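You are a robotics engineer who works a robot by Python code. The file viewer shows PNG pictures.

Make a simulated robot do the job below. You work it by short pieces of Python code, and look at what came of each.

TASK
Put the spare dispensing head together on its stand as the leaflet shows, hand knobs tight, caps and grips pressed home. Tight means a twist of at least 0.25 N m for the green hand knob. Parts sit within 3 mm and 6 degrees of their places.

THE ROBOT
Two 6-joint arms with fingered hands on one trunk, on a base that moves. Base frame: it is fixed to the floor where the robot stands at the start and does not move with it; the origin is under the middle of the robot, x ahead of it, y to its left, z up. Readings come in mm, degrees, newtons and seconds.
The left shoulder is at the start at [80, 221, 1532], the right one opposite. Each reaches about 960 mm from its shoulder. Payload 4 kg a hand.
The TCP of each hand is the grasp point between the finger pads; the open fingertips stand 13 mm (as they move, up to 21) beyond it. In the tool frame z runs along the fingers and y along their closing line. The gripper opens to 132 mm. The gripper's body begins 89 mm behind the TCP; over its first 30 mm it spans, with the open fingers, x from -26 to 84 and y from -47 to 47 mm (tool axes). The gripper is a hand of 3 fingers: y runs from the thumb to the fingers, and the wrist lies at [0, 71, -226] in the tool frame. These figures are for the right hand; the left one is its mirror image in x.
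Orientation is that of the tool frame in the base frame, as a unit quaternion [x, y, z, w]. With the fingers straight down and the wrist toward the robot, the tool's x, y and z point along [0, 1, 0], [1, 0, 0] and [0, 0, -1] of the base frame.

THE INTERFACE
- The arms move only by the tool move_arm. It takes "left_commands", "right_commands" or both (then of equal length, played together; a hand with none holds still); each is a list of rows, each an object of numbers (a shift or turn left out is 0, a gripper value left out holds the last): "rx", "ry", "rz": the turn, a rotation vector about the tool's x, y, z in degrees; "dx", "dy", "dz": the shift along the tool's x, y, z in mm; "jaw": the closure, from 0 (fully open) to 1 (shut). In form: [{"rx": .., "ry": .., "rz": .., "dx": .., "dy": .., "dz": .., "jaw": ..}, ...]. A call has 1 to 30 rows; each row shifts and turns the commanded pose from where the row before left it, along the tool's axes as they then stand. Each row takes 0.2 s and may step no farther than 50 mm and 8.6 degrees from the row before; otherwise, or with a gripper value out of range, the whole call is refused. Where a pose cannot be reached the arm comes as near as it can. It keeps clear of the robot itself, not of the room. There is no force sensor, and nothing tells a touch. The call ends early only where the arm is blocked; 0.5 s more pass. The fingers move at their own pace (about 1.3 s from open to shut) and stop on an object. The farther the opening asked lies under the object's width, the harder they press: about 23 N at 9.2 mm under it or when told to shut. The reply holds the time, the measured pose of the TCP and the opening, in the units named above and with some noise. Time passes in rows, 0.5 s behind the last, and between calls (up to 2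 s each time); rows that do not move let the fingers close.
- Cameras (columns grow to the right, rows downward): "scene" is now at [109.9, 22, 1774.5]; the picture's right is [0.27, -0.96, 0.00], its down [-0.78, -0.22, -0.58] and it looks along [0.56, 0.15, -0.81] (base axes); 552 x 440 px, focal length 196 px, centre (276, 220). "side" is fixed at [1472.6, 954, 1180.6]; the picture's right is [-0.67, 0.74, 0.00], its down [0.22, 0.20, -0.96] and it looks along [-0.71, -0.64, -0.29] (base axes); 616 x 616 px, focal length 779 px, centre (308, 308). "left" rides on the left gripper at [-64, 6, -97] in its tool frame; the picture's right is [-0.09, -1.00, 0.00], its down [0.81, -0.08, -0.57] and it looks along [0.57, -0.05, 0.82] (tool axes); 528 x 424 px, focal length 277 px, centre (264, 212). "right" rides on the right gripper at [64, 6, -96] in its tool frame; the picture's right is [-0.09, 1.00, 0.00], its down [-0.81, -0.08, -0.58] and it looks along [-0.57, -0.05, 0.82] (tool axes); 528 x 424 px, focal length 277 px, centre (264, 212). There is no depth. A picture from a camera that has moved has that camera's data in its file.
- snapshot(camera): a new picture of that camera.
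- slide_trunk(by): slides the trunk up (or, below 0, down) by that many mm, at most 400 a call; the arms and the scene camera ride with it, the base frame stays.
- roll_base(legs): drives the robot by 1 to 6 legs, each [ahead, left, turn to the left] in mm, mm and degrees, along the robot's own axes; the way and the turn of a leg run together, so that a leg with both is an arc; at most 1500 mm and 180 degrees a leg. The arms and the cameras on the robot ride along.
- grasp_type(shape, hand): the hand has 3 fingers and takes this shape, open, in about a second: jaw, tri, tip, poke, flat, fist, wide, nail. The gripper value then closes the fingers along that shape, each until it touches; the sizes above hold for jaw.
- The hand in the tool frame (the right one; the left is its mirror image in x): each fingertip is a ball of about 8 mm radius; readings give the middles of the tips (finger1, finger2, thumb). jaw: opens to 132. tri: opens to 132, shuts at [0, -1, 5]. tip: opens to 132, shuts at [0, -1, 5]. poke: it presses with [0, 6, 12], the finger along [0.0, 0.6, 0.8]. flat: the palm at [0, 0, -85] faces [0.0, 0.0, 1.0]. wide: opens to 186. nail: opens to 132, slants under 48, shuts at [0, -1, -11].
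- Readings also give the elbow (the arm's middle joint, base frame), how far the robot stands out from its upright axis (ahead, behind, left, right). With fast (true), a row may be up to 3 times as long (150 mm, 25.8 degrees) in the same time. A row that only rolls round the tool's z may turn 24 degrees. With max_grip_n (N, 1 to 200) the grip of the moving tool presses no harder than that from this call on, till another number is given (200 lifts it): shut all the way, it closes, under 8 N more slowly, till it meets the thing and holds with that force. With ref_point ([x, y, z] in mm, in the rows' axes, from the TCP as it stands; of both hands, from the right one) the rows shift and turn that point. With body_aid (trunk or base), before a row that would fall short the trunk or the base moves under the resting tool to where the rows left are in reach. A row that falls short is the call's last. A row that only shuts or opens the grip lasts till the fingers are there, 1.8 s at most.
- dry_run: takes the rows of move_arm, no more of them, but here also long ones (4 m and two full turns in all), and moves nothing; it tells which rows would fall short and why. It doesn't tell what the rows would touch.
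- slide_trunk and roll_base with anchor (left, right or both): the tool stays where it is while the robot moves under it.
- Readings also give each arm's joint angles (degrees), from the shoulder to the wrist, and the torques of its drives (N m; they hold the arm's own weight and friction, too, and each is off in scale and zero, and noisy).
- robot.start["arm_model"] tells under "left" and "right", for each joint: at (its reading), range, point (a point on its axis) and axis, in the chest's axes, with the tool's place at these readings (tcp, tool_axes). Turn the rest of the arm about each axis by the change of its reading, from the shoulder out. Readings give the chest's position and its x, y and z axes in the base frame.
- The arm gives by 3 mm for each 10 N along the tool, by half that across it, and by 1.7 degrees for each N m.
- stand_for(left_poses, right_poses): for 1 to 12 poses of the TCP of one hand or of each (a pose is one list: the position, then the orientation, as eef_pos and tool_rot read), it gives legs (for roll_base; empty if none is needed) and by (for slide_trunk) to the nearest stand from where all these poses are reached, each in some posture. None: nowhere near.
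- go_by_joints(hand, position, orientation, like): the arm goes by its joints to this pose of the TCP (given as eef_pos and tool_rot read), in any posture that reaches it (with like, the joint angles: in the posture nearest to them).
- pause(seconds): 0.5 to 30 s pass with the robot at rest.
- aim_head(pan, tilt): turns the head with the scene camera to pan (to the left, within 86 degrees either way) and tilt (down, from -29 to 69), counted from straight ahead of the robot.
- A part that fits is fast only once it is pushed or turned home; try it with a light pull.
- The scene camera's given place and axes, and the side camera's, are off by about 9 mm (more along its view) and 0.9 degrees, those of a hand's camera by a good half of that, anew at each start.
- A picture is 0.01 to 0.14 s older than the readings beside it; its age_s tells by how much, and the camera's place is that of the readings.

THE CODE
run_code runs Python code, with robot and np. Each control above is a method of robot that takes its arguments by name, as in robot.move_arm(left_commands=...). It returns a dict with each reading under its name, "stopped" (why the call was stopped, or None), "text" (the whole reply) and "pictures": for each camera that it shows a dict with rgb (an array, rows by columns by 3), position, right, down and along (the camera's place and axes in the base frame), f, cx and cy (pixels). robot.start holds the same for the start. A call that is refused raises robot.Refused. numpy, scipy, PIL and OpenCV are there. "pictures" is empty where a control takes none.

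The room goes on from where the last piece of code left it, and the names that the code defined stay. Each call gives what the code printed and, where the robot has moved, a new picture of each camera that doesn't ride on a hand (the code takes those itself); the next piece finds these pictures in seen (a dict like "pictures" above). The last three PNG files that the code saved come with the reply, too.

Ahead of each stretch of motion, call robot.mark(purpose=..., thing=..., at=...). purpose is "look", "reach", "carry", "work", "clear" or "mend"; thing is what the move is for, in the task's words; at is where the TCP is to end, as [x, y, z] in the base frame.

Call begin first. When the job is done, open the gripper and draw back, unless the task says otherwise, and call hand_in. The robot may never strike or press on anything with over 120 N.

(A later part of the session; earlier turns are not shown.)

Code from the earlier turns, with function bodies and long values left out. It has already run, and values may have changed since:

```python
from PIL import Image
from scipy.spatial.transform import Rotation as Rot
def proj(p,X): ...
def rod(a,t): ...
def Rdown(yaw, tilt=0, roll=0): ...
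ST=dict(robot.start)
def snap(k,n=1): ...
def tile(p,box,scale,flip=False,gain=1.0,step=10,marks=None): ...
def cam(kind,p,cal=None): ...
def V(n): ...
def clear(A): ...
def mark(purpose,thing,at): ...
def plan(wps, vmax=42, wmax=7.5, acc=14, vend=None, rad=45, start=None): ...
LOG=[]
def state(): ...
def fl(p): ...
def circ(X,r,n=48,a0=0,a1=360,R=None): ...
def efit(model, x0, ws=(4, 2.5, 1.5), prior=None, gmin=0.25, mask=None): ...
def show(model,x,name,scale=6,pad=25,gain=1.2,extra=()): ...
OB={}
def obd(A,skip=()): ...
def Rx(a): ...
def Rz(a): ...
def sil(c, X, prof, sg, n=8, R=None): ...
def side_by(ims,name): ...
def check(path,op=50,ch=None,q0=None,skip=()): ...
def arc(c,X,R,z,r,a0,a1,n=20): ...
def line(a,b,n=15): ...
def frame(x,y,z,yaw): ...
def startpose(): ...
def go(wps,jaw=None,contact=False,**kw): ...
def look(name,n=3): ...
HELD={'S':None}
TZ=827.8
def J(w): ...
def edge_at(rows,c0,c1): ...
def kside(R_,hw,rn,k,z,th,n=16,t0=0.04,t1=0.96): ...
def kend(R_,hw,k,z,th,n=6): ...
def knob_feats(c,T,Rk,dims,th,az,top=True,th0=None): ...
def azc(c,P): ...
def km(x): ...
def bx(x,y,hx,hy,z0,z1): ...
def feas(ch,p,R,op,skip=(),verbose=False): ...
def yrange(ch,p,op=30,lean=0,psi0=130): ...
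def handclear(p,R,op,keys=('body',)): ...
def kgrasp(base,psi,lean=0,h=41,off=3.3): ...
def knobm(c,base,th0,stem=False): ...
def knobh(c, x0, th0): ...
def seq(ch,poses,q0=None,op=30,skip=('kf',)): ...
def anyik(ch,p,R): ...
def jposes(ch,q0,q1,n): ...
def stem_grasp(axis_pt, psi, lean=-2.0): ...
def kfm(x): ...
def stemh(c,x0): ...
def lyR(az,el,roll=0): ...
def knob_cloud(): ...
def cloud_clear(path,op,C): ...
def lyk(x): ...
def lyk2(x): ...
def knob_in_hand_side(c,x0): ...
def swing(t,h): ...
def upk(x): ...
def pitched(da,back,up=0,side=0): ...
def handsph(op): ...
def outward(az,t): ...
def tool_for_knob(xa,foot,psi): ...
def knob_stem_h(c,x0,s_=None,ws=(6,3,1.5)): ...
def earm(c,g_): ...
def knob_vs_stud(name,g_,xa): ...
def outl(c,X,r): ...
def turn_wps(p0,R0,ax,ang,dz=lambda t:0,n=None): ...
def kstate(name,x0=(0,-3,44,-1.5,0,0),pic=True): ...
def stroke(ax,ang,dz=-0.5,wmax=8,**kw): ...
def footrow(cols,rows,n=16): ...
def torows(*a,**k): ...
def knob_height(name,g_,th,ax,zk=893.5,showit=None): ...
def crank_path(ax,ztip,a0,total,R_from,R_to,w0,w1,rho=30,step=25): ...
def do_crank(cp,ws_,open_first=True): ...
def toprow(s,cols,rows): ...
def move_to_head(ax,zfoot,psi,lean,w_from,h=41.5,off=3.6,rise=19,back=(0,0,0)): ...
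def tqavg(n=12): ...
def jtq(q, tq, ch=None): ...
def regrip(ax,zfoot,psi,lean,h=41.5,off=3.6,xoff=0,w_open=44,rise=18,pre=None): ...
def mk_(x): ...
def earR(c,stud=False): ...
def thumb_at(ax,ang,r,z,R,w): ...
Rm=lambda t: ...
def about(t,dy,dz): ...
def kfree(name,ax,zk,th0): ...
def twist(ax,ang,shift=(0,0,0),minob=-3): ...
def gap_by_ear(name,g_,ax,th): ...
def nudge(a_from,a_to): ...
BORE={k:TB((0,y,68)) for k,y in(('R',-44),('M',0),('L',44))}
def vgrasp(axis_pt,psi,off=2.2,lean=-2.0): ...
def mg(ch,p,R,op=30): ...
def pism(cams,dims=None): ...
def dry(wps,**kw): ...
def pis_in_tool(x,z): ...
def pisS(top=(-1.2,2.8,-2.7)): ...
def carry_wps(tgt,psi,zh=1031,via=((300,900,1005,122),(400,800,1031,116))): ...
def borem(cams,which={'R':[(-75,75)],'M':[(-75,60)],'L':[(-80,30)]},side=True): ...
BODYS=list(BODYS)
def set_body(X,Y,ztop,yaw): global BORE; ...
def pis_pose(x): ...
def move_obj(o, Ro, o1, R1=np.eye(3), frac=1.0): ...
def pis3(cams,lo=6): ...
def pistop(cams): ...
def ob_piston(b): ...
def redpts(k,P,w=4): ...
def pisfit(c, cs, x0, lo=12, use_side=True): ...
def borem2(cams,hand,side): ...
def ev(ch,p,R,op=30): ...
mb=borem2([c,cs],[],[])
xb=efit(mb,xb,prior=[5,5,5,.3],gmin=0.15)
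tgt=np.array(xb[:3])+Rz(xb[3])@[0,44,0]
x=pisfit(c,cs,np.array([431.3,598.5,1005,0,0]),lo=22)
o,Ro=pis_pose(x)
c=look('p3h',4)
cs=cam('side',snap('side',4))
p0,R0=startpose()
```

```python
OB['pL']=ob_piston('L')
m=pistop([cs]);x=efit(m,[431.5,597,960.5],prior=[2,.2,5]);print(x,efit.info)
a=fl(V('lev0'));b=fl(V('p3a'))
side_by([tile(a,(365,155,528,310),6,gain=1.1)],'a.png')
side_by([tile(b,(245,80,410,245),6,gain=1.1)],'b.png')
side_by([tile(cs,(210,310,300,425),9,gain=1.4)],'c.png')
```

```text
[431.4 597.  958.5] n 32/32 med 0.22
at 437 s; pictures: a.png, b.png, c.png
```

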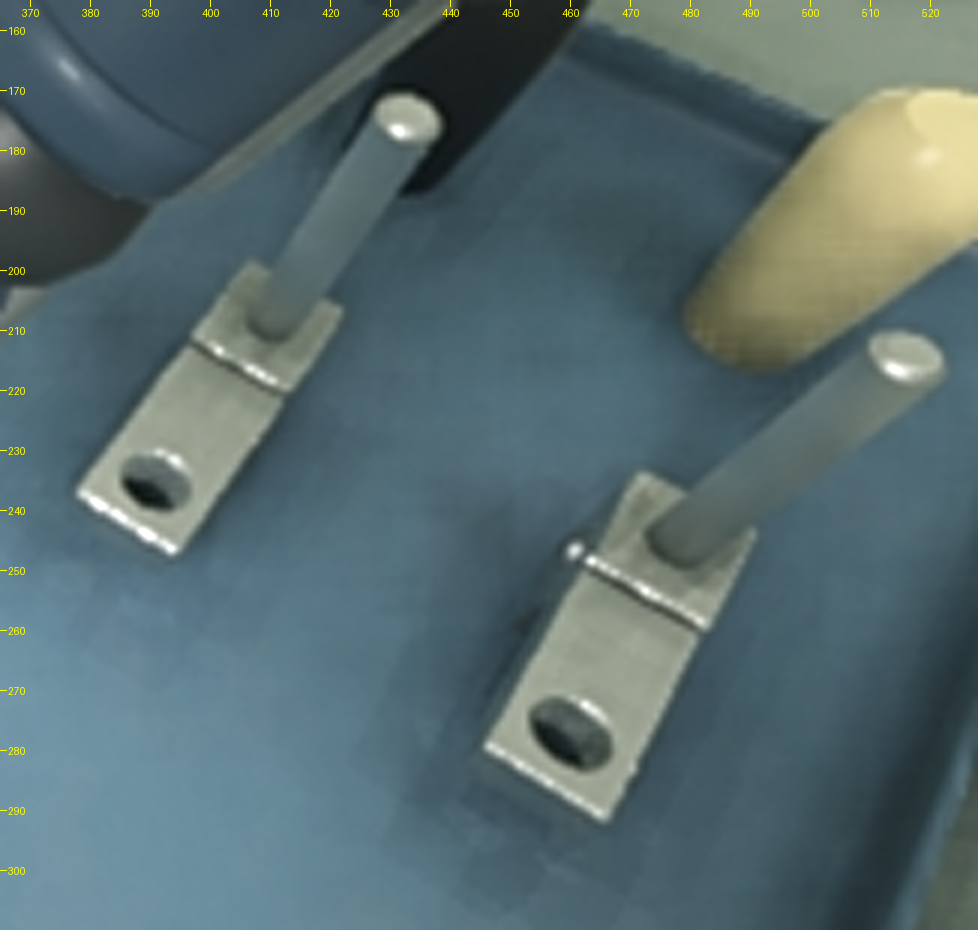

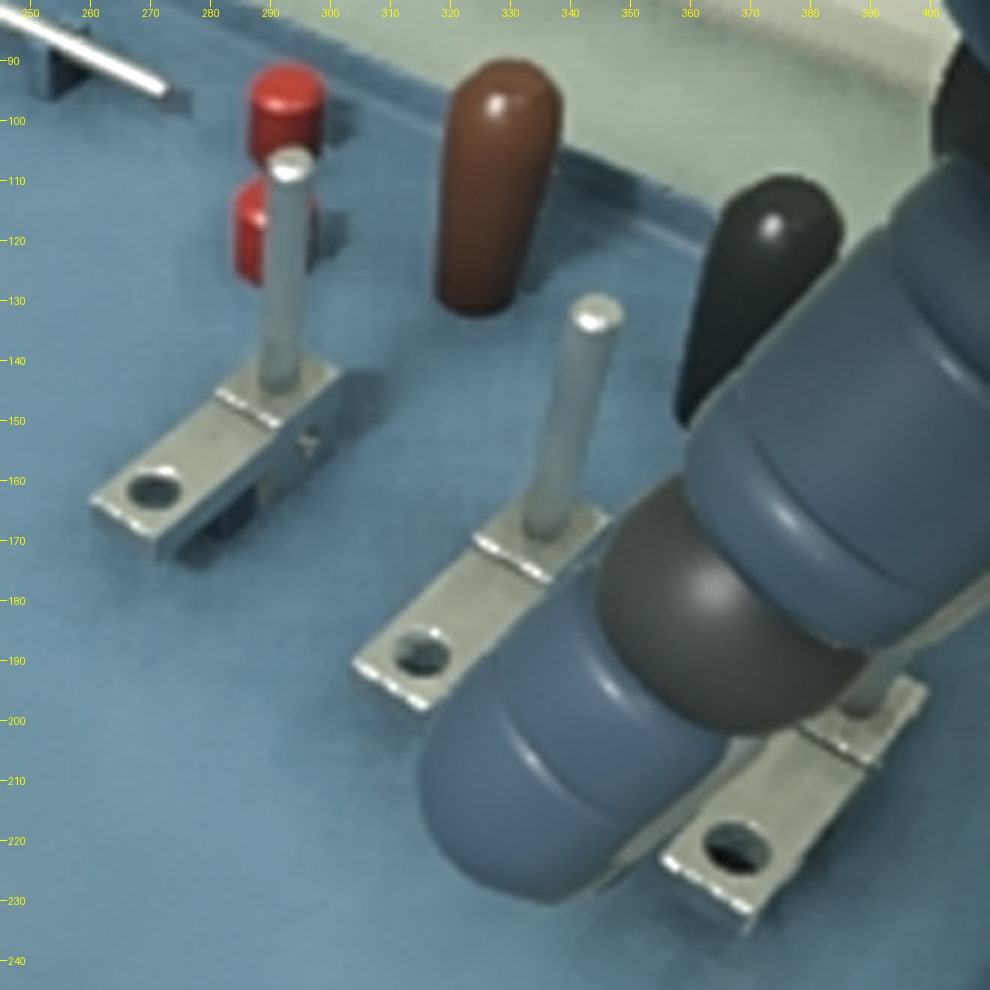

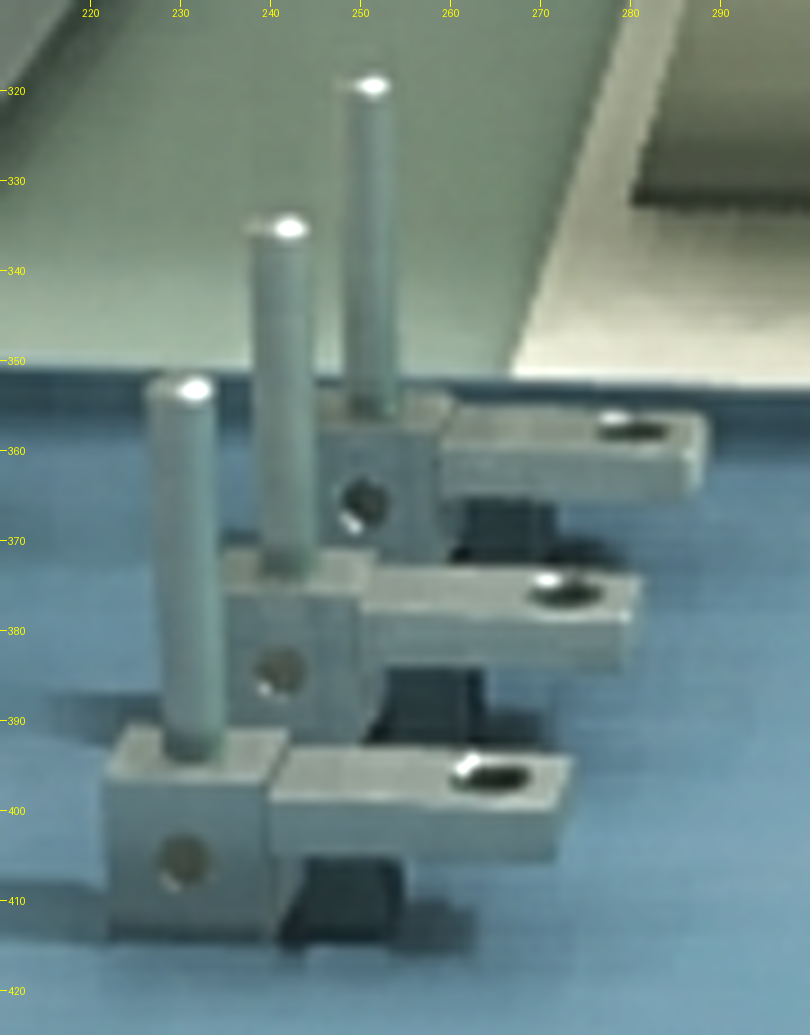

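```python
cA,cB=V('lev0'),V('p3a');cS=cam('side',snap('side',8))
# dims: a hub half length, wh half width, Hh hub height, z0,z1 arm, L arm end, hx hole, hr, rr rod, Hr, pz, pr
D0=np.array([10,7.5,21,11.5,19,44,35.3,5,3.7,68,10.5,3.0])
def levedges(k,o,Rl,D,parts):
    a,wh,Hh,z0,z1,L,hx,hr,rr,Hr,pz,pr=D;T=lambda P:np.asarray(P,float)@Rl.T+o;M=[]
    if 'top' in parts:
        M+=[T(line((-L+2,s*wh,z1),(-a-3,s*wh,z1),10)) for s in(-1,1)]+[T(line((-L,-wh+1,z1),(-L,wh-1,z1),6)),T(circ((-hx,0,z1),hr,16))]
    if 'hub' in parts:
        M+=[T(line((-a+1,s*wh,Hh),(a-1,s*wh,Hh),6)) for s in(-1,1)]
    if 'rod' in parts:
        M+=[sil(k,o,((Hh+6,rr),(Hr-4,rr)),s,R=Rl,n=10) for s in(-1,1)]+[arc(k,o,Rl,Hr,rr-0.3,110,250,8)]
    if 'side' in parts:
        M+=[T(line((-L+2,wh,z0),(-a-3,wh,z0),10)),T(line((-a+1,wh,0),(a-1,wh,0),8)),T(line((a,wh,2),(a,wh,Hh-2),8)),T(line((-a,wh,1),(-a,wh,z0-1),5)),T(line((-L,wh,z0+1),(-L,wh,z1-1),4)),
            T(circ((0,wh,pz),pr,14,R=Rx(90)))]
    return [(k,P) for P in M]
def mlev(x):
    D=x[9:];M=[]
    P=[(np.array([x[3*i],x[3*i+1],TZ]),Rz(x[3*i+2])) for i in range(3)]
    M+=levedges(cS,*P[0],D,('top','hub','rod','side'))+levedges(cS,*P[1],D,('top','rod'))+levedges(cS,*P[2],D,('top','rod'))
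    M+=levedges(cA,*P[1],D,('top','hub','rod'))+levedges(cA,*P[2],D,('top','hub','rod'))
    M+=levedges(cB,*P[0],D,('top','hub','rod'))+levedges(cB,*P[1],D,('top','rod'))
    return M
x0=np.r_[298.7,975,-2,296.7,915.5,-2,294.7,855.6,-2,D0]
xl=efit(mlev,x0,ws=(3,2,1.5,1.2),prior=[5,5,3]*3+[2]*12);print(xl[:9],efit.info);print(dict(zip('a wh Hh z0 z1 L hx hr rr Hr pz pr'.split(),xl[9:].round(1))))
for k,nm in ((cS,'a.png'),(cA,'b.png'),(cB,'c.png')):
    show(lambda x:[q for q in mlev(x) if q[0] is k],xl,nm,scale=6,pad=10,gain=1.3)
```

```text
[299.3 972.8  -2.1 297.1 912.4  -2.3 294.5 852.6  -2.2] n 582/587 med 0.19
{'a': np.float64(9.4), 'wh': np.float64(8.1), 'Hh': np.float64(19.8), 'z0': np.float64(10.7), 'z1': np.float64(18.0), 'L': np.float64(45.7), 'hx': np.float64(36.0), 'hr': np.float64(4.7), 'rr': np.float64(4.0), 'Hr': np.float64(67.1), 'pz': np.float64(9.7), 'pr': np.float64(2.9)}
at 437 s; pictures: a.png, b.png, c.png
```

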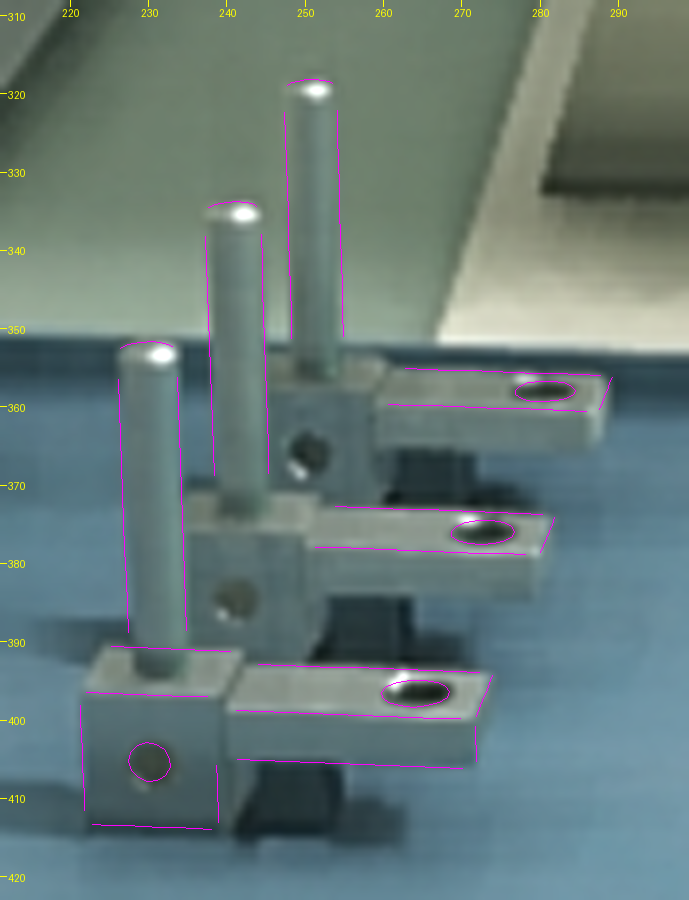

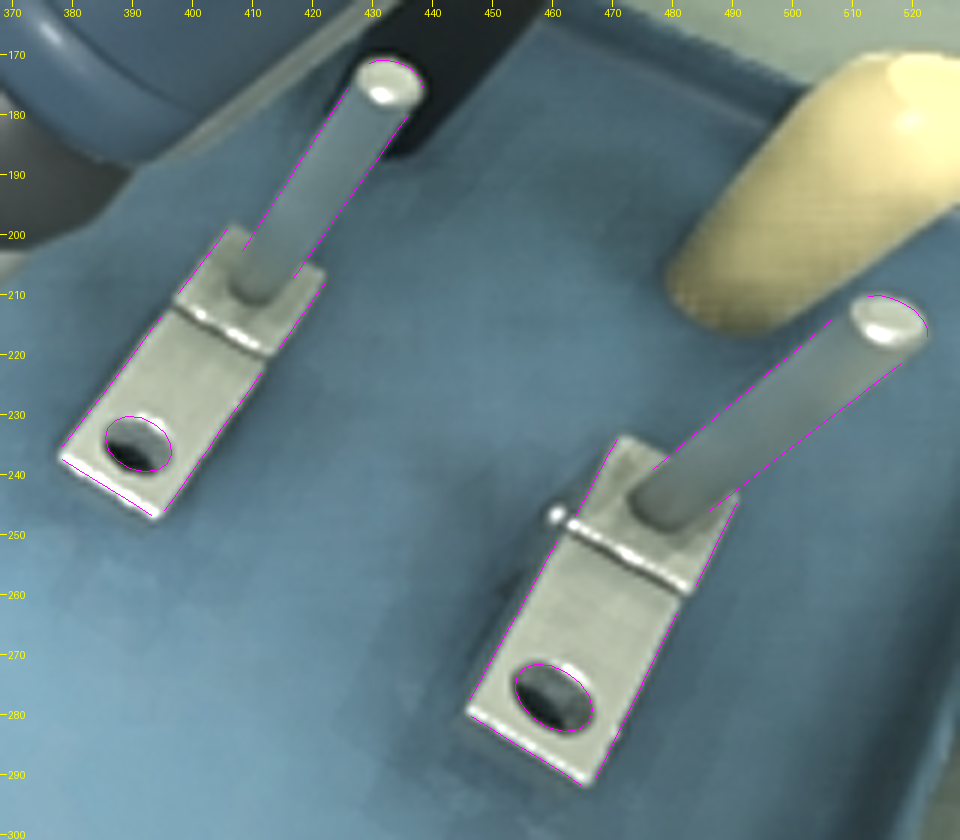

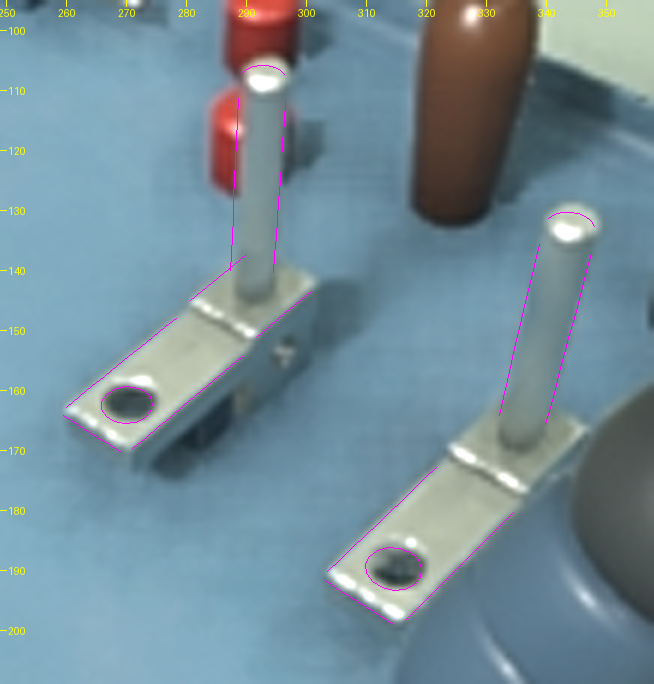

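```python
LEV={'l%d'%(i+1):xl[3*i:3*i+3].copy() for i in range(3)}
cP=[V(n) for n in ('p3h','p3f','p1g','p2h')]
side_by([tile(fl(cP[0]),(190,120,528,424),3.2,gain=1.2,step=20)],'a.png')
side_by([tile(fl(cP[1]),(190,120,528,424),3.2,gain=1.2,step=20)],'b.png')
print([t[:200] for t in LOG if 'tri' in t[:200]][:3])
```

```text
[]
at 437 s; pictures: a.png, b.png
```

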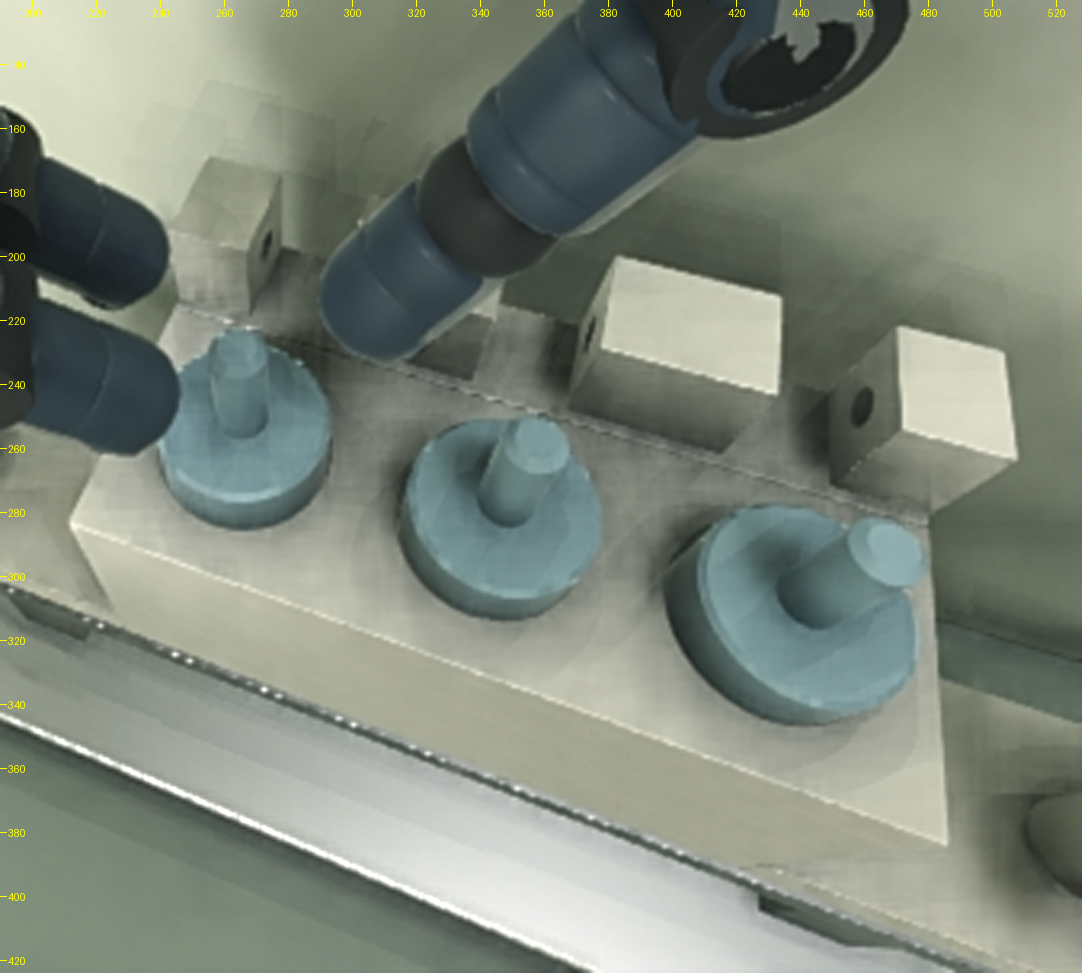

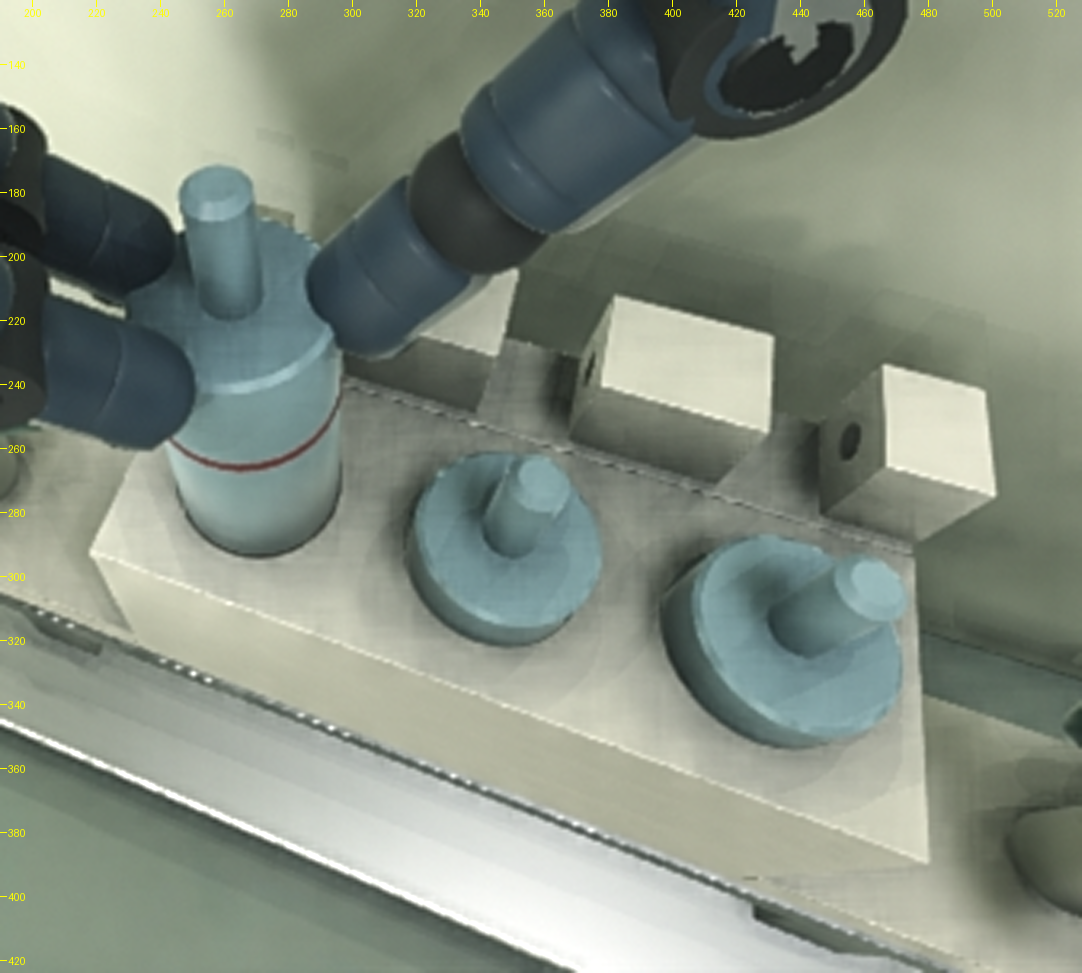

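```python
names='x0 x1 zt sw ye hx hz hr bx by zp zs'.split()
G0=np.array([25,46,22,8.4,68,35.6,11,3.1,23.8,68.2,11,32.5])
def lugy(G):sw,ye=G[3],G[4];return [(-ye,-44-sw),(-44+sw,-sw),(sw,44-sw),(44+sw,ye)]
def bodyedges(k,o,Rb,G,lugs=(),holes=(),stems=(),tops=(),block=()):
    x0,x1,zt,sw,ye,hx,hz,hr,bx_,by_,zp,zs=G;T=lambda P:np.asarray(P,float)@Rb.T+o;M=[];Y=lugy(G)
    for i,ed in lugs:
        a,b=Y[i]
        E={'f':((x0,a+1,zt),(x0,b-1,zt)),'b':((x1,a+1,zt),(x1,b-1,zt)),'r':((x0+1,a,zt),(x1-1,a,zt)),'l':((x0+1,b,zt),(x1-1,b,zt)),'R':((x0,a,2),(x0,a,zt-1)),'L':((x0,b,2),(x0,b,zt-1)),
           'B':((x1,b,2),(x1,b,zt-1))}
        M+=[T(line(*E[e],8)) for e in ed]
    for y in holes:M.append(T(circ((hx,y,hz),hr,12,R=Rx(90))))
    for j in stems:
        q=T((0,44*j,0));M+=[sil(k,q,((zp+7,4.45),(zs-3,4.45)),s,n=6) for s in(-1,1)]+[arc(k,q,np.eye(3),zs,3.6,120,240,6)]
    for j,a0,a1 in tops:M.append(T(circ((0,44*j,0),15.1,10,a0,a1)))
    E={'f':((-bx_,-62,0),(-bx_,62,0),24),'r':((-21,-by_,0),(20,-by_,0),10),'l':((-21,by_,0),(0,by_,0),6),'vl':((-bx_,by_,-5),(-bx_,by_,-40),10),'vr':((-bx_,-by_,-5),(-bx_,-by_,-40),10)}
    M+=[T(line(*E[e])) for e in block]
    return [(k,P) for P in M]
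def mbody(x):
    G=x[-12:];Rb=Rz(x[3]);o=x[:3];Y=lugy(G);M=[]
    M+=bodyedges(cS,o,Rb,G,lugs=[(3,'lLB')],holes=[Y[3][1]],block=('vl','vr'),stems=(-1,))
    M+=bodyedges(cP[0],o+x[4:7],Rb,G,lugs=[(0,'fbrlRL'),(1,'fbrlRL'),(3,'brR')],holes=[Y[0][1],Y[3][0]],stems=(-1,0,1),tops=[(j,150,215) for j in(-1,0,1)],block='frl')
    M+=bodyedges(cP[1],o+x[7:10],Rb,G,lugs=[(0,'fbrlRL'),(1,'fbrlRL')],holes=[Y[0][1]],stems=(-1,0),tops=[(j,150,215) for j in(-1,0)],block='frl')
    M+=bodyedges(cP[3],o+x[10:13],Rb,G,lugs=[(1,'fbrlRL'),(0,'bl'),(2,'brR')],holes=[Y[1][0],Y[2][0]],stems=(-1,),tops=[(-1,170,240)],block='f')
    return M
x0=np.r_[430.3,553,949.1,-1.55,np.zeros(9),G0]
xg=efit(mbody,x0,ws=(4,2.5,1.5,1.2),prior=[3,3,3,1]+[0.7]*9+[2]*12,gmin=0.15);print(xg[:13],efit.info);print(dict(zip(names,xg[-12:].round(1).tolist())))
for k,nm in ((cP[0],'a.png'),(cP[3],'b.png'),(cS,'c.png')):
    show(lambda x:[q for q in mbody(x) if q[0] is k],xg,nm,scale=4.5,pad=10,gain=1.3)
```

```text
[430.1 552.8 950.9  -1.5  -0.4   0.4  -2.7  -0.5  -0.3  -2.6   0.1   0.2  -3.7] n 706/710 med 0.12
{'x0': 26.6, 'x1': 46.6, 'zt': 22.3, 'sw': 8.6, 'ye': 67.8, 'hx': 36.7, 'hz': 11.4, 'hr': 3.4, 'bx': 23.4, 'by': 68.0, 'zp': 11.0, 'zs': 34.5}
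at 437 s; pictures: a.png, b.png, c.png
```

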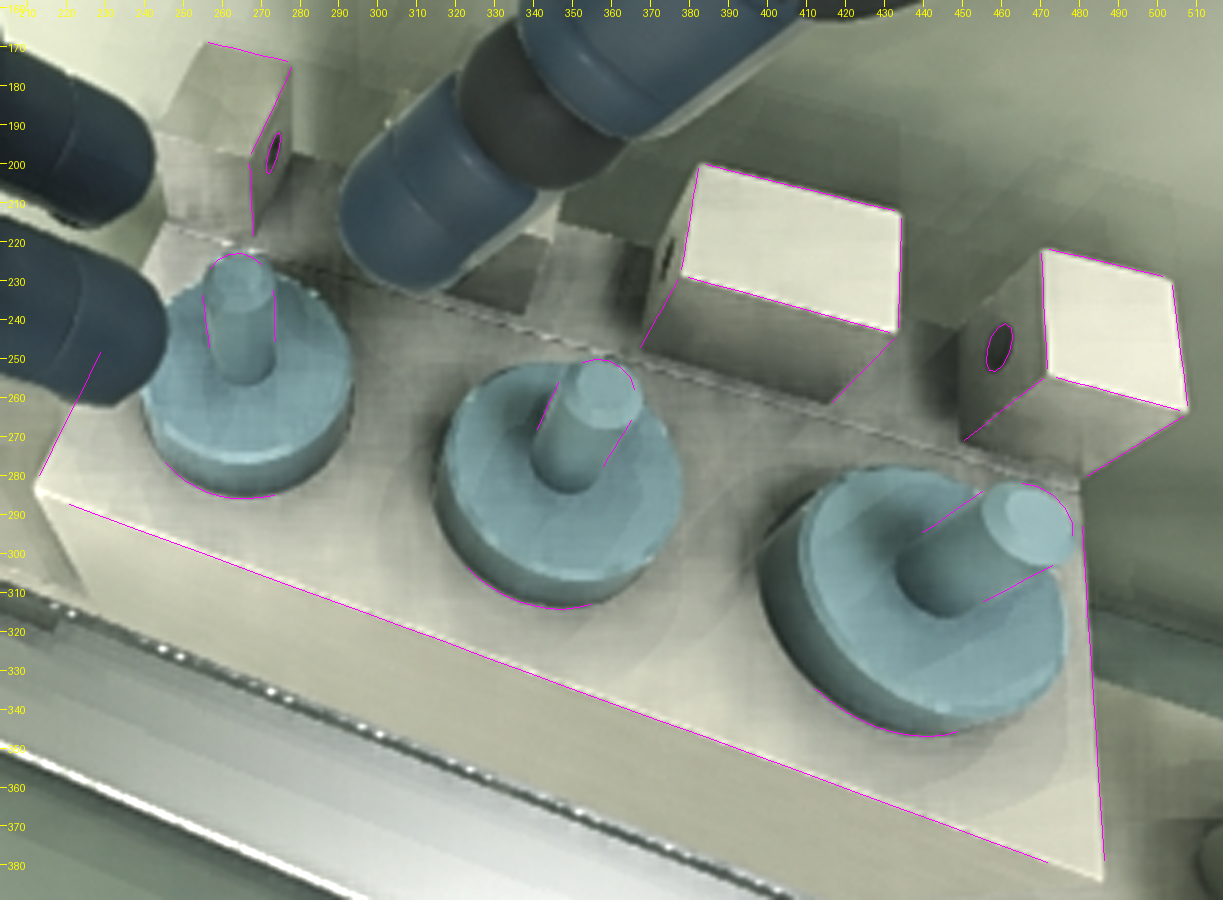

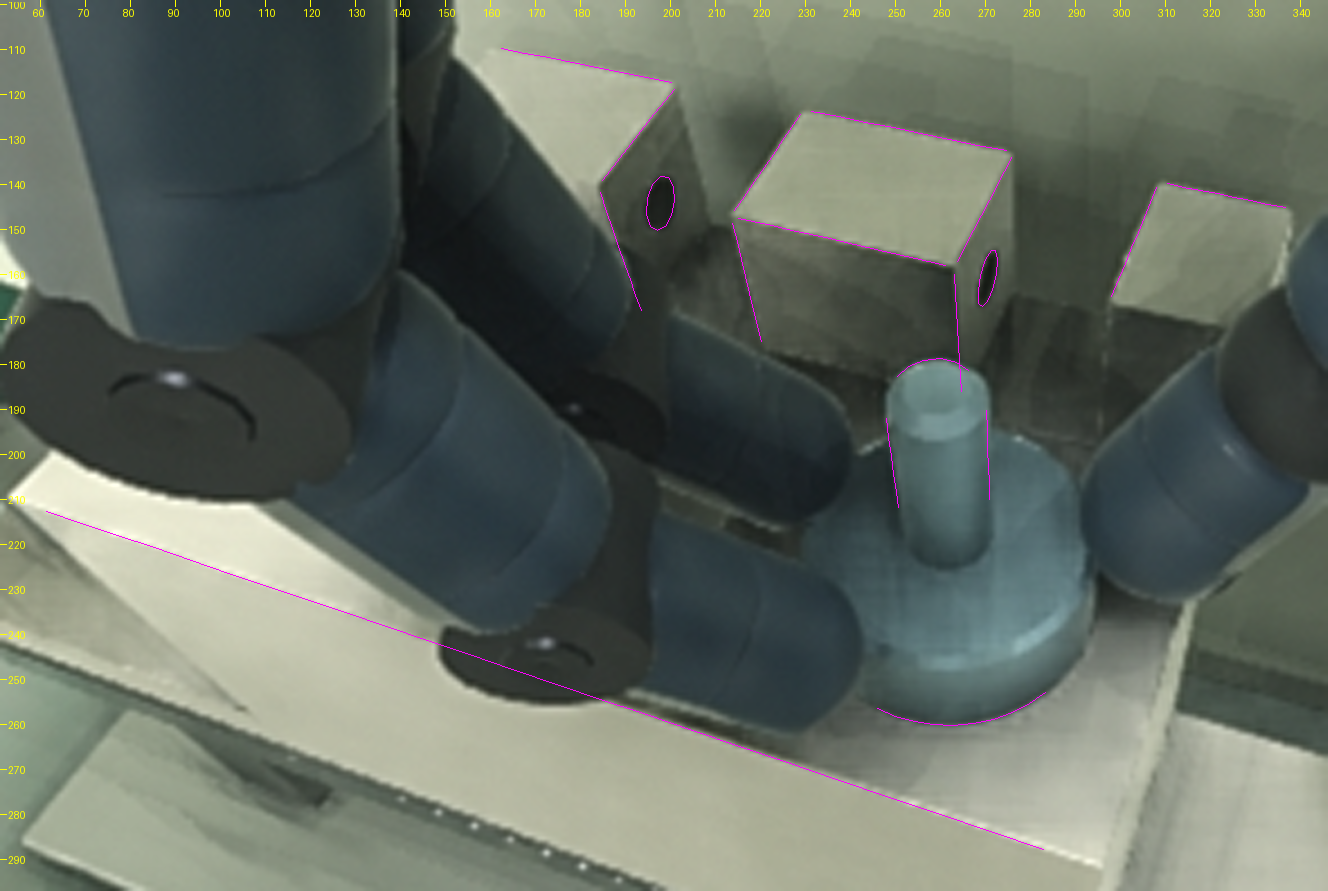

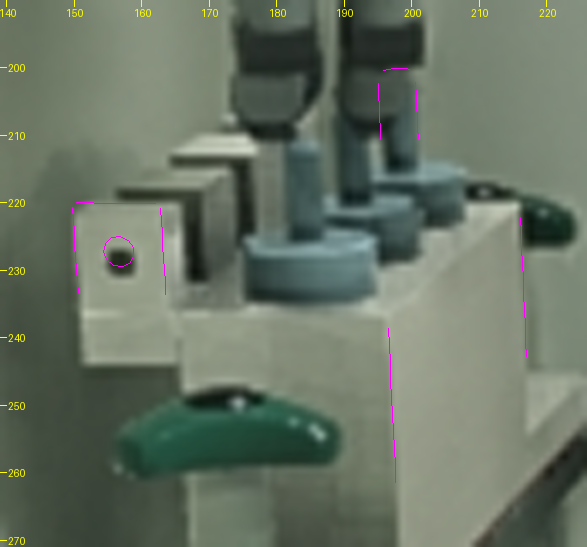

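```python
G=np.array([26.3,46.3,22.3,8.6,67.9,36.3,11.4,3.4,23.6,68,12.7,34.4])
set_body(430.0,552.9,948.4,-1.5);TB=frame(*BODYS)
OB['body']=[bx(0,0,24,68,0,68),bx(0,0,24,138,0,12),bx(35,0,11.3,68,56,68)]+[bx(36.3,(a+b)/2,10,(b-a)/2,68,90.3) for a,b in lugy(G)]
def ob_piston(b):
    X,Y,z=BORE[b];return [('c',X,Y,15,940,z+12.7),('c',X,Y,4.5,960,z+34.4)]
for b in 'RML':OB['p'+b]=ob_piston(b)
def ob_lever(o,yaw):
    P=np.array(o)+Rz(yaw)@[-17.7,0,0]
    return [('b',P[0],P[1],27.8,8,yaw,o[2],o[2]+19),('c',o[0],o[1],4,o[2],o[2]+67.5)]
for k,v in LEV.items():OB[k]=ob_lever((v[0],v[1],TZ),v[2])
def Ylean(a):return rod([0,1,0],np.radians(-a))   # top of the hand toward -X; wall side goes up
def levgrasp(o,Rl,xt,zt,lean,roll=0):
    R=Rl@Ylean(lean)@Rdown(90)@Rx(roll);return np.array(o)+Rl@np.array([xt,0,zt])-R@np.array([0,0,4.5]),R
print(Ylean(10)@[0,0,1],Ylean(10)@[1,0,0])
def seat(b,h):return BORE[b]+Rz(BODYS[3])@np.array([36.2,0,h])
def hc(p,R,w,keys):
    H=handsph(w);A=np.c_[p+H[:,:3]@R.T,H[:,3]];d=obd(A);k=min(keys,key=lambda k:d[k]);return round(d[k],1),k,round(clear(A)[0]),round(clear(A)[1])
OB['lvR']=ob_lever(seat('R',0.5),-1.5)
for xt,zt,lean in((-30,14.5,0),(-29,14.5,5),(-18,15,8),(-15,15.2,8),(-12,15.4,8),(-8,15.5,8),(-8,15.5,10)):
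    s=''
    for h in (18,15,13,11,9,7):
        p,R=levgrasp(seat('M',h),Rz(-1.5),xt,zt,lean);s+=' h%d %s'%(h,hc(p,R,18,('body','pR','pM','pL','lvR'))[:2])
    print(xt,lean,s.replace('np.float64',''),'wall',hc(p,R,18,('body',))[2])
    s=''
    for i,k in enumerate(LEV):
        v=LEV[k];p,R=levgrasp((v[0],v[1],TZ),Rz(v[2]),xt,zt,lean);s+=' %s %s'%(k,hc(p,R,26,['gBr','gBk','gCr','c2','rim']+list(LEV)[i+1:]))
    print('     tray',s.replace('np.float64',''))
OB.pop('lvR')
```

```text
[-0.2  0.   1. ] [1.  0.  0.2]
-30 0  h18 ((0.7), 'pL') h15 ((-1.3), 'pL') h13 ((-2.3), 'pL') h11 ((-2.9), 'pL') h9 ((-3.0), 'pL') h7 ((-3.0), 'pL') wall 23
     tray  l1 ((11.8), 'l2', 196, 128) l2 ((11.5), 'l3', 197, 68) l3 ((7.7), 'rim', 199, 8)
-29 5  h18 ((-0.1), 'pL') h15 ((-2.0), 'pL') h13 ((-2.8), 'pL') h11 ((-3.1), 'pL') h9 ((-3.1), 'pL') h7 ((-3.1), 'pL') wall 33
     tray  l1 ((11.8), 'l2', 206, 128) l2 ((11.5), 'l3', 207, 68) l3 ((7.7), 'rim', 209, 8)
-18 8  h18 ((-0.5), 'pL') h15 ((-2.4), 'pL') h13 ((-3.2), 'pL') h11 ((-3.4), 'pL') h9 ((-4.8), 'body') h7 ((-6.8), 'body') wall 28
     tray  l1 ((9.2), 'l2', 201, 128) l2 ((8.9), 'l3', 203, 68) l3 ((7.9), 'rim', 204, 10)
-15 8  h18 ((0.8), 'pL') h15 ((-0.8), 'pL') h13 ((-1.5), 'pL') h11 ((-2.6), 'body') h9 ((-4.6), 'body') h7 ((-6.6), 'body') wall 25
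     tray  l1 ((6.4), 'l2', 198, 128) l2 ((6.0), 'l3', 200, 68) l3 ((8.0), 'rim', 201, 11)
-12 8  h18 ((1.3), 'lvR') h15 ((0.3), 'body') h13 ((-1.7), 'body') h11 ((-3.5), 'body') h9 ((-5.2), 'body') h7 ((-6.4), 'body') wall 22
     tray  l1 ((3.7), 'l2', 195, 129) l2 ((3.3), 'l3', 197, 69) l3 ((8.1), 'rim', 198, 13)
-8 8  h18 ((-2.6), 'lvR') h15 ((-2.6), 'lvR') h13 ((-2.6), 'lvR') h11 ((-3.9), 'body') h9 ((-5.9), 'body') h7 ((-7.9), 'body') wall 18
     tray  l1 ((0.1), 'l2', 191, 129) l2 ((-0.3), 'l3', 193, 70) l3 ((8.1), 'rim', 194, 15)
-8 10  h18 ((-1.6), 'lvR') h15 ((-1.6), 'lvR') h13 ((-1.9), 'body') h11 ((-3.9), 'body') h9 ((-5.9), 'body') h7 ((-7.9), 'body') wall 23
     tray  l1 ((1.5), 'l2', 196, 129) l2 ((1.1), 'l3', 197, 69) l3 ((8.1), 'rim', 199, 14)
at 437 s; pictures: none, as the robot has not moved
```

```python
XT,ZT,LN=-13,15.3,8
v=LEV['l1'];pg,Rg=levgrasp((v[0],v[1],TZ),Rz(v[2]),XT,ZT,LN)
st=startpose()
Rm=lambda psi,l:Ylean(l)@Rdown(psi)
W=[(st[0]+[-6,8,14],st[1]),((395,790,1000),Rm(106,4)),(pg+[-6,-15,92],Rm(92,8)),(pg+[-4,0,55],Rg),(pg+[-2,0,26],Rg)]
path=plan([(np.array(a,float),b) for a,b in W],start=st,rad=35,vend=8);ck=check(path,28);print(ck,check.tr[:,7].round());print(dry(W+[(pg,Rg)])[:200])
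if ck['err']<1 and ck['leaf']>20 and ck['margin']>2 and min(ck['near'].values(),default=9)>4:
    mark('reach','lever',pg)
    r=go(W,jaw=J(28),rad=35,vend=8)
    c=look('l1a',4); cs=cam('side',snap('side',4))
    Image.fromarray(fl(c)['rgb']).resize((1056,848),Image.LANCZOS).save('a.png')
```

```text
{'n': 15, 'err': 0.0, 'margin': 5, 'wall': 30, 'leaf': 34, 'q': array([  32.,   28.,   48.,  -33., -101.,  -41.]), 'near': {'l1': 9.7, 'l2': 10.7}} [29. 29. 26. 23. 20. 18. 15. 12.  9.  6.  5.  6. 10. 13. 14.]
every row is in reach
right fingertips at the last pose, as now bent (base frame): [[952.0, 391.0, 840.0], [966.0, 372.0, 844.0], [929.0, 360.0, 843.0]]
{'n': 15, 'err': 0.0, 'margin': 5, 'wall': 30, 'leaf': 34, 'q': array([  32.,   28.,   48.,  -33., -101.,  -41.]), 'near': {'l1': 9.7, 'l2': 10.7}}
tcp [283.  974.5 873.4] yaw/tilt/roll [87.9  8.  -0.6] w 26.8 tips [[11.5, 21.5, 4.6], [-12.2, 21.6, 5.7], [0.4, -23.1, 4.8]] err [-0.7  1.1 -0.2] [-0.3  0.   0. ]
sensed - aim [-0.6  0.7 -0.3]
at 441 s; pictures: scene, side, a.png
```

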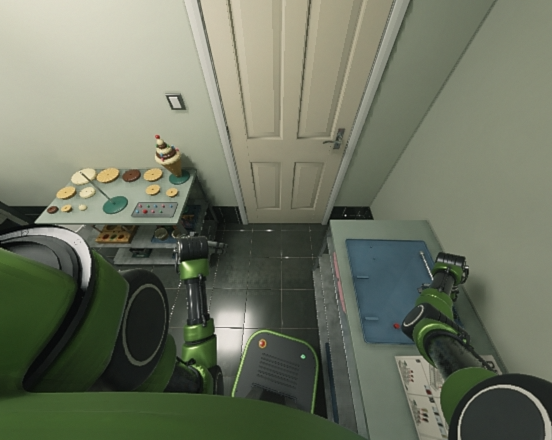

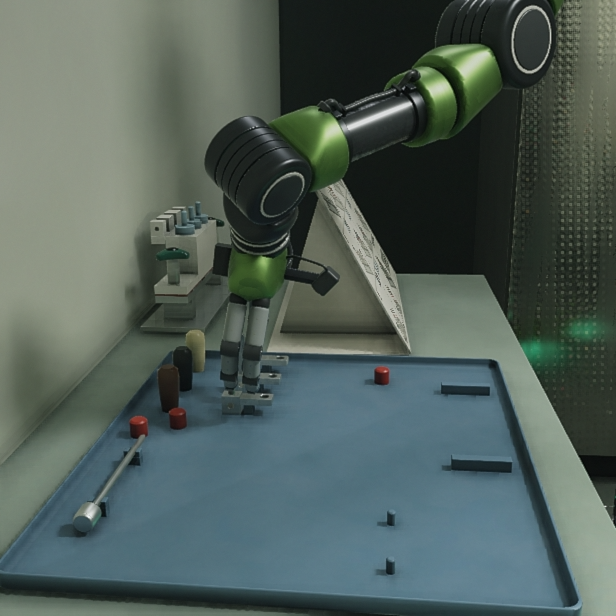

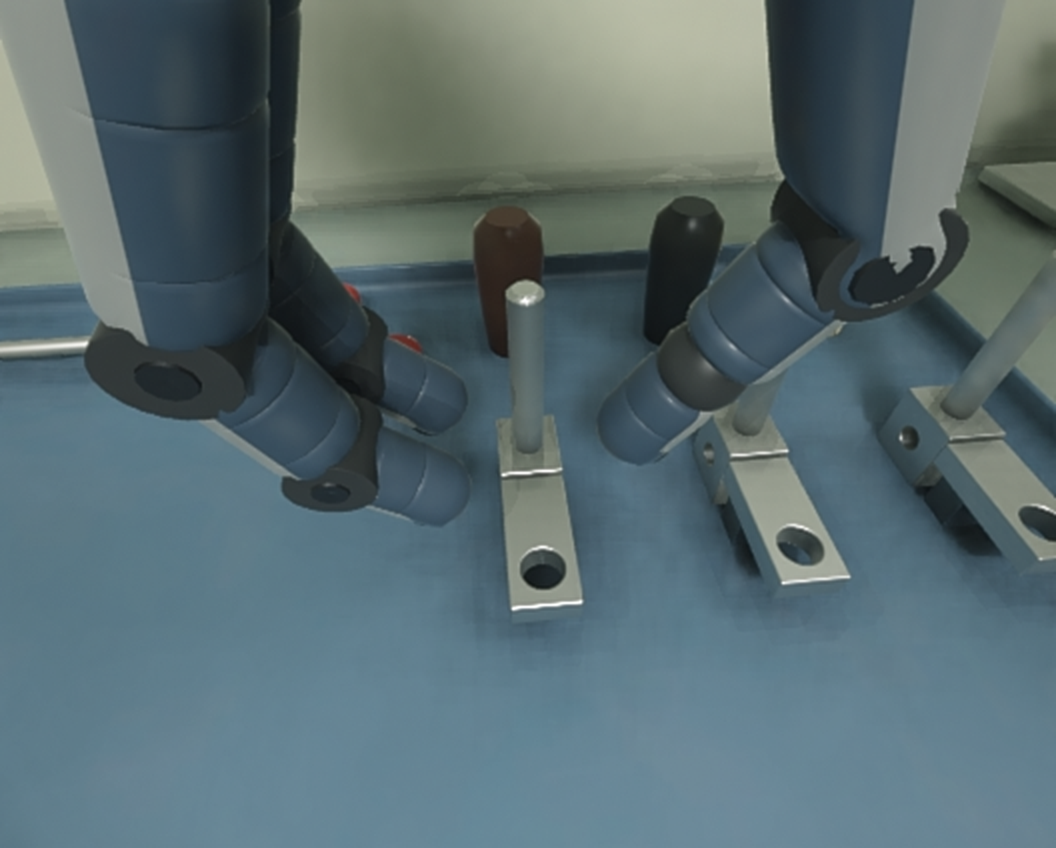

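```python
DL=xl[9:].copy()
def mlev2(x):
    D=x[6:];return levedges(c,np.r_[x[:2],TZ+x[3]],Rz(x[2]),D,('top','hub','rod'))+levedges(c,np.r_[x[4:6],TZ+x[3]],Rz(x[2]),D,('top',))
x=efit(mlev2,np.r_[LEV['l1'],0,LEV['l2'][:2],DL],ws=(4,2.5,1.5,1.2),prior=[5,5,3,.5,5,5]+[.3]*12);print(x[:6],efit.info,dict(zip('a wh Hh z0 z1 L hx hr rr Hr pz pr'.split(),x[6:].round(1).tolist())))
show(mlev2,x,'a.png',scale=5,pad=15)
side_by([tile(cs,(200,330,300,425),9,gain=1.4,marks=[proj(cs,startpose()[0]+startpose()[1]@np.array(t))[None] if False else proj(cs,(startpose()[0]+startpose()[1]@np.array(t))[None]) for t in ST['right_fingertips']])],'b.png')
```

```text
[299.8 973.6  -2.    0.1 297.7 913.6] n 123/124 med 0.11 {'a': 9.4, 'wh': 8.0, 'Hh': 20.2, 'z0': 10.7, 'z1': 17.8, 'L': 45.6, 'hx': 36.6, 'hr': 5.1, 'rr': 4.1, 'Hr': 67.1, 'pz': 9.7, 'pr': 2.9}
at 441 s; pictures: a.png, b.png
```

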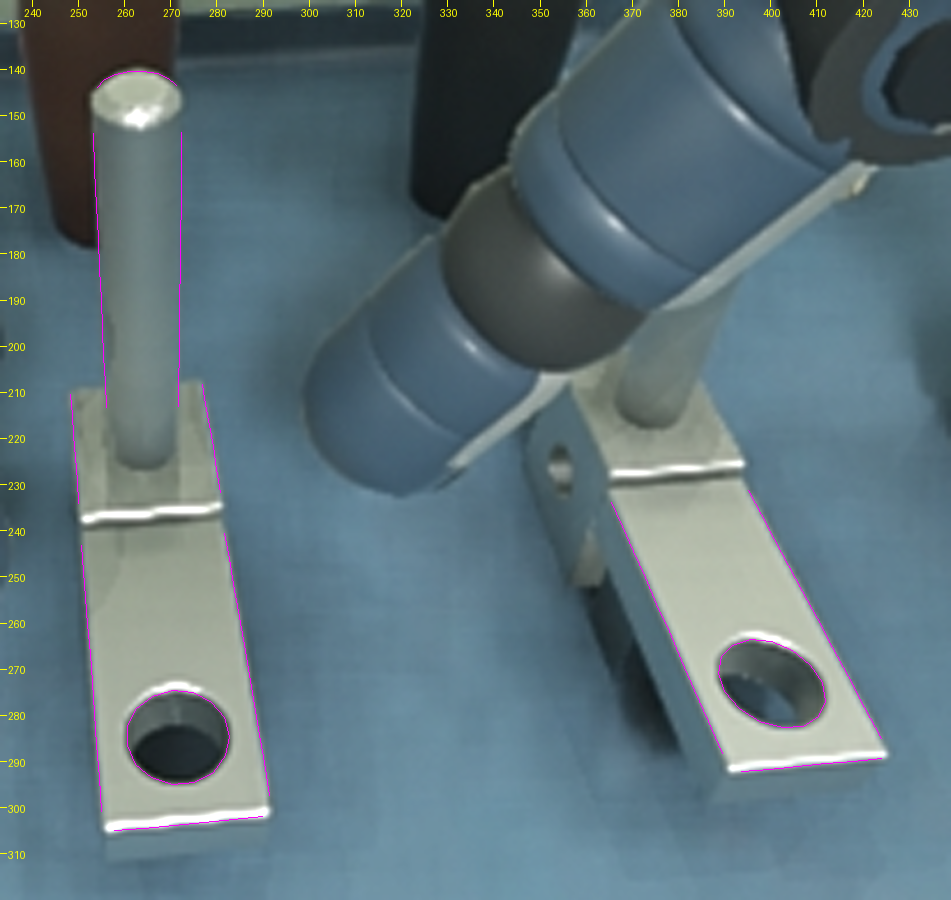

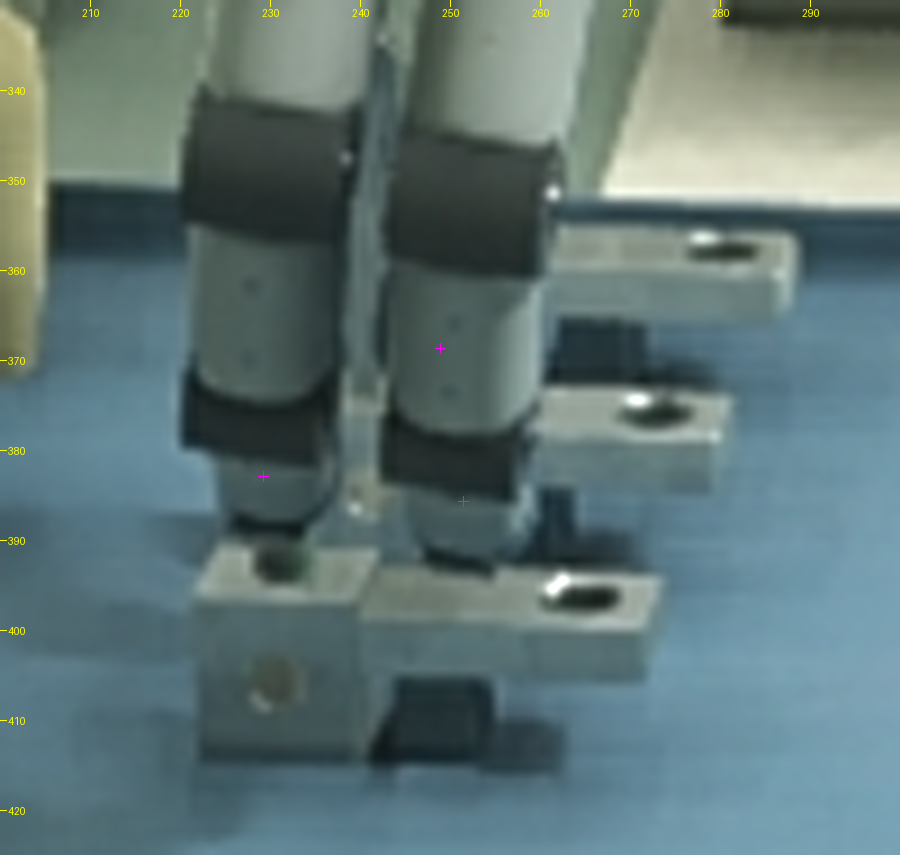

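```python
DL=np.array([9.7,8.0,20.1,10.8,17.9,45.6,36.4,5.1,4.05,67.1,9.9,3.0])
LEV['l1']=x[:3].copy();LEV['l2'][:2]=x[4:6]
ZT=15.0
v=LEV['l1'];pg,Rg=levgrasp((v[0],v[1],TZ),Rz(v[2]),XT,ZT,LN)
pg=pg+Rg@np.array([0,0.3,0])
r=go([(pg,Rg)],vmax=10,acc=6,vend=4,skip=('l1',))
def lev6(c,cs,x0,parts=('top','hub','rod'),side=None,prior=(5,5,5,3,3,3)):
    def m(x):
        Rl=Rot.from_rotvec(np.radians(x[3:6])).as_matrix();M=levedges(c,x[:3],Rl,DL,parts)
        if side:M+=side(cs,np.array(x[:3]),Rl)
        return M
    x=efit(m,x0,ws=(4,2.5,1.5,1.2),prior=list(prior));return x,m
def tips_in(o,Rl):
    p0,R0=startpose();return np.array([Rl.T@(p0+R0@np.array(t)-o) for t in ST['right_fingertips']])
c=look('l1b',4); cs=cam('side',snap('side',4))
x,m=lev6(c,cs,[v[0],v[1],TZ,0,0,v[2]],prior=(5,5,5,.1,.1,3));print(x,efit.info);print(tips_in(x[:3],Rz(x[5])))
show(m,x,'a.png',scale=4,pad=50)
side_by([tile(cs,(200,340,300,435),9,gain=1.4,marks=[proj(cs,(startpose()[0]+startpose()[1]@np.array(t))[None]) for t in ST['right_fingertips']])],'b.png')
```

```text
{'n': 4, 'err': 0.0, 'margin': 15, 'wall': 196, 'leaf': 129, 'q': array([ 32.,  32.,  37., -32., -94., -37.]), 'near': {'floor': 5.1, 'l2': 4.5}}
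tcp [287.3 974.5 846.5] yaw/tilt/roll [87.9  8.1 -0.4] w 26.8 tips [[11.5, 21.5, 4.6], [-12.2, 21.6, 5.7], [0.4, -23.1, 4.8]] err [ 1.1  0.1 -0.8] [-0.1 -0.2 -0.1]
sensed - aim [ 1.3 -0.5 -0.3]
[298.6 973.  828.5  -0.   -0.   -2. ] n 80/82 med 0.11
[[-22.4  22.2  12.3]
 [  1.2  22.3  14.6]
 [-11.4 -22.4  13.8]]
at 442 s; pictures: scene, side, a.png, b.png
```

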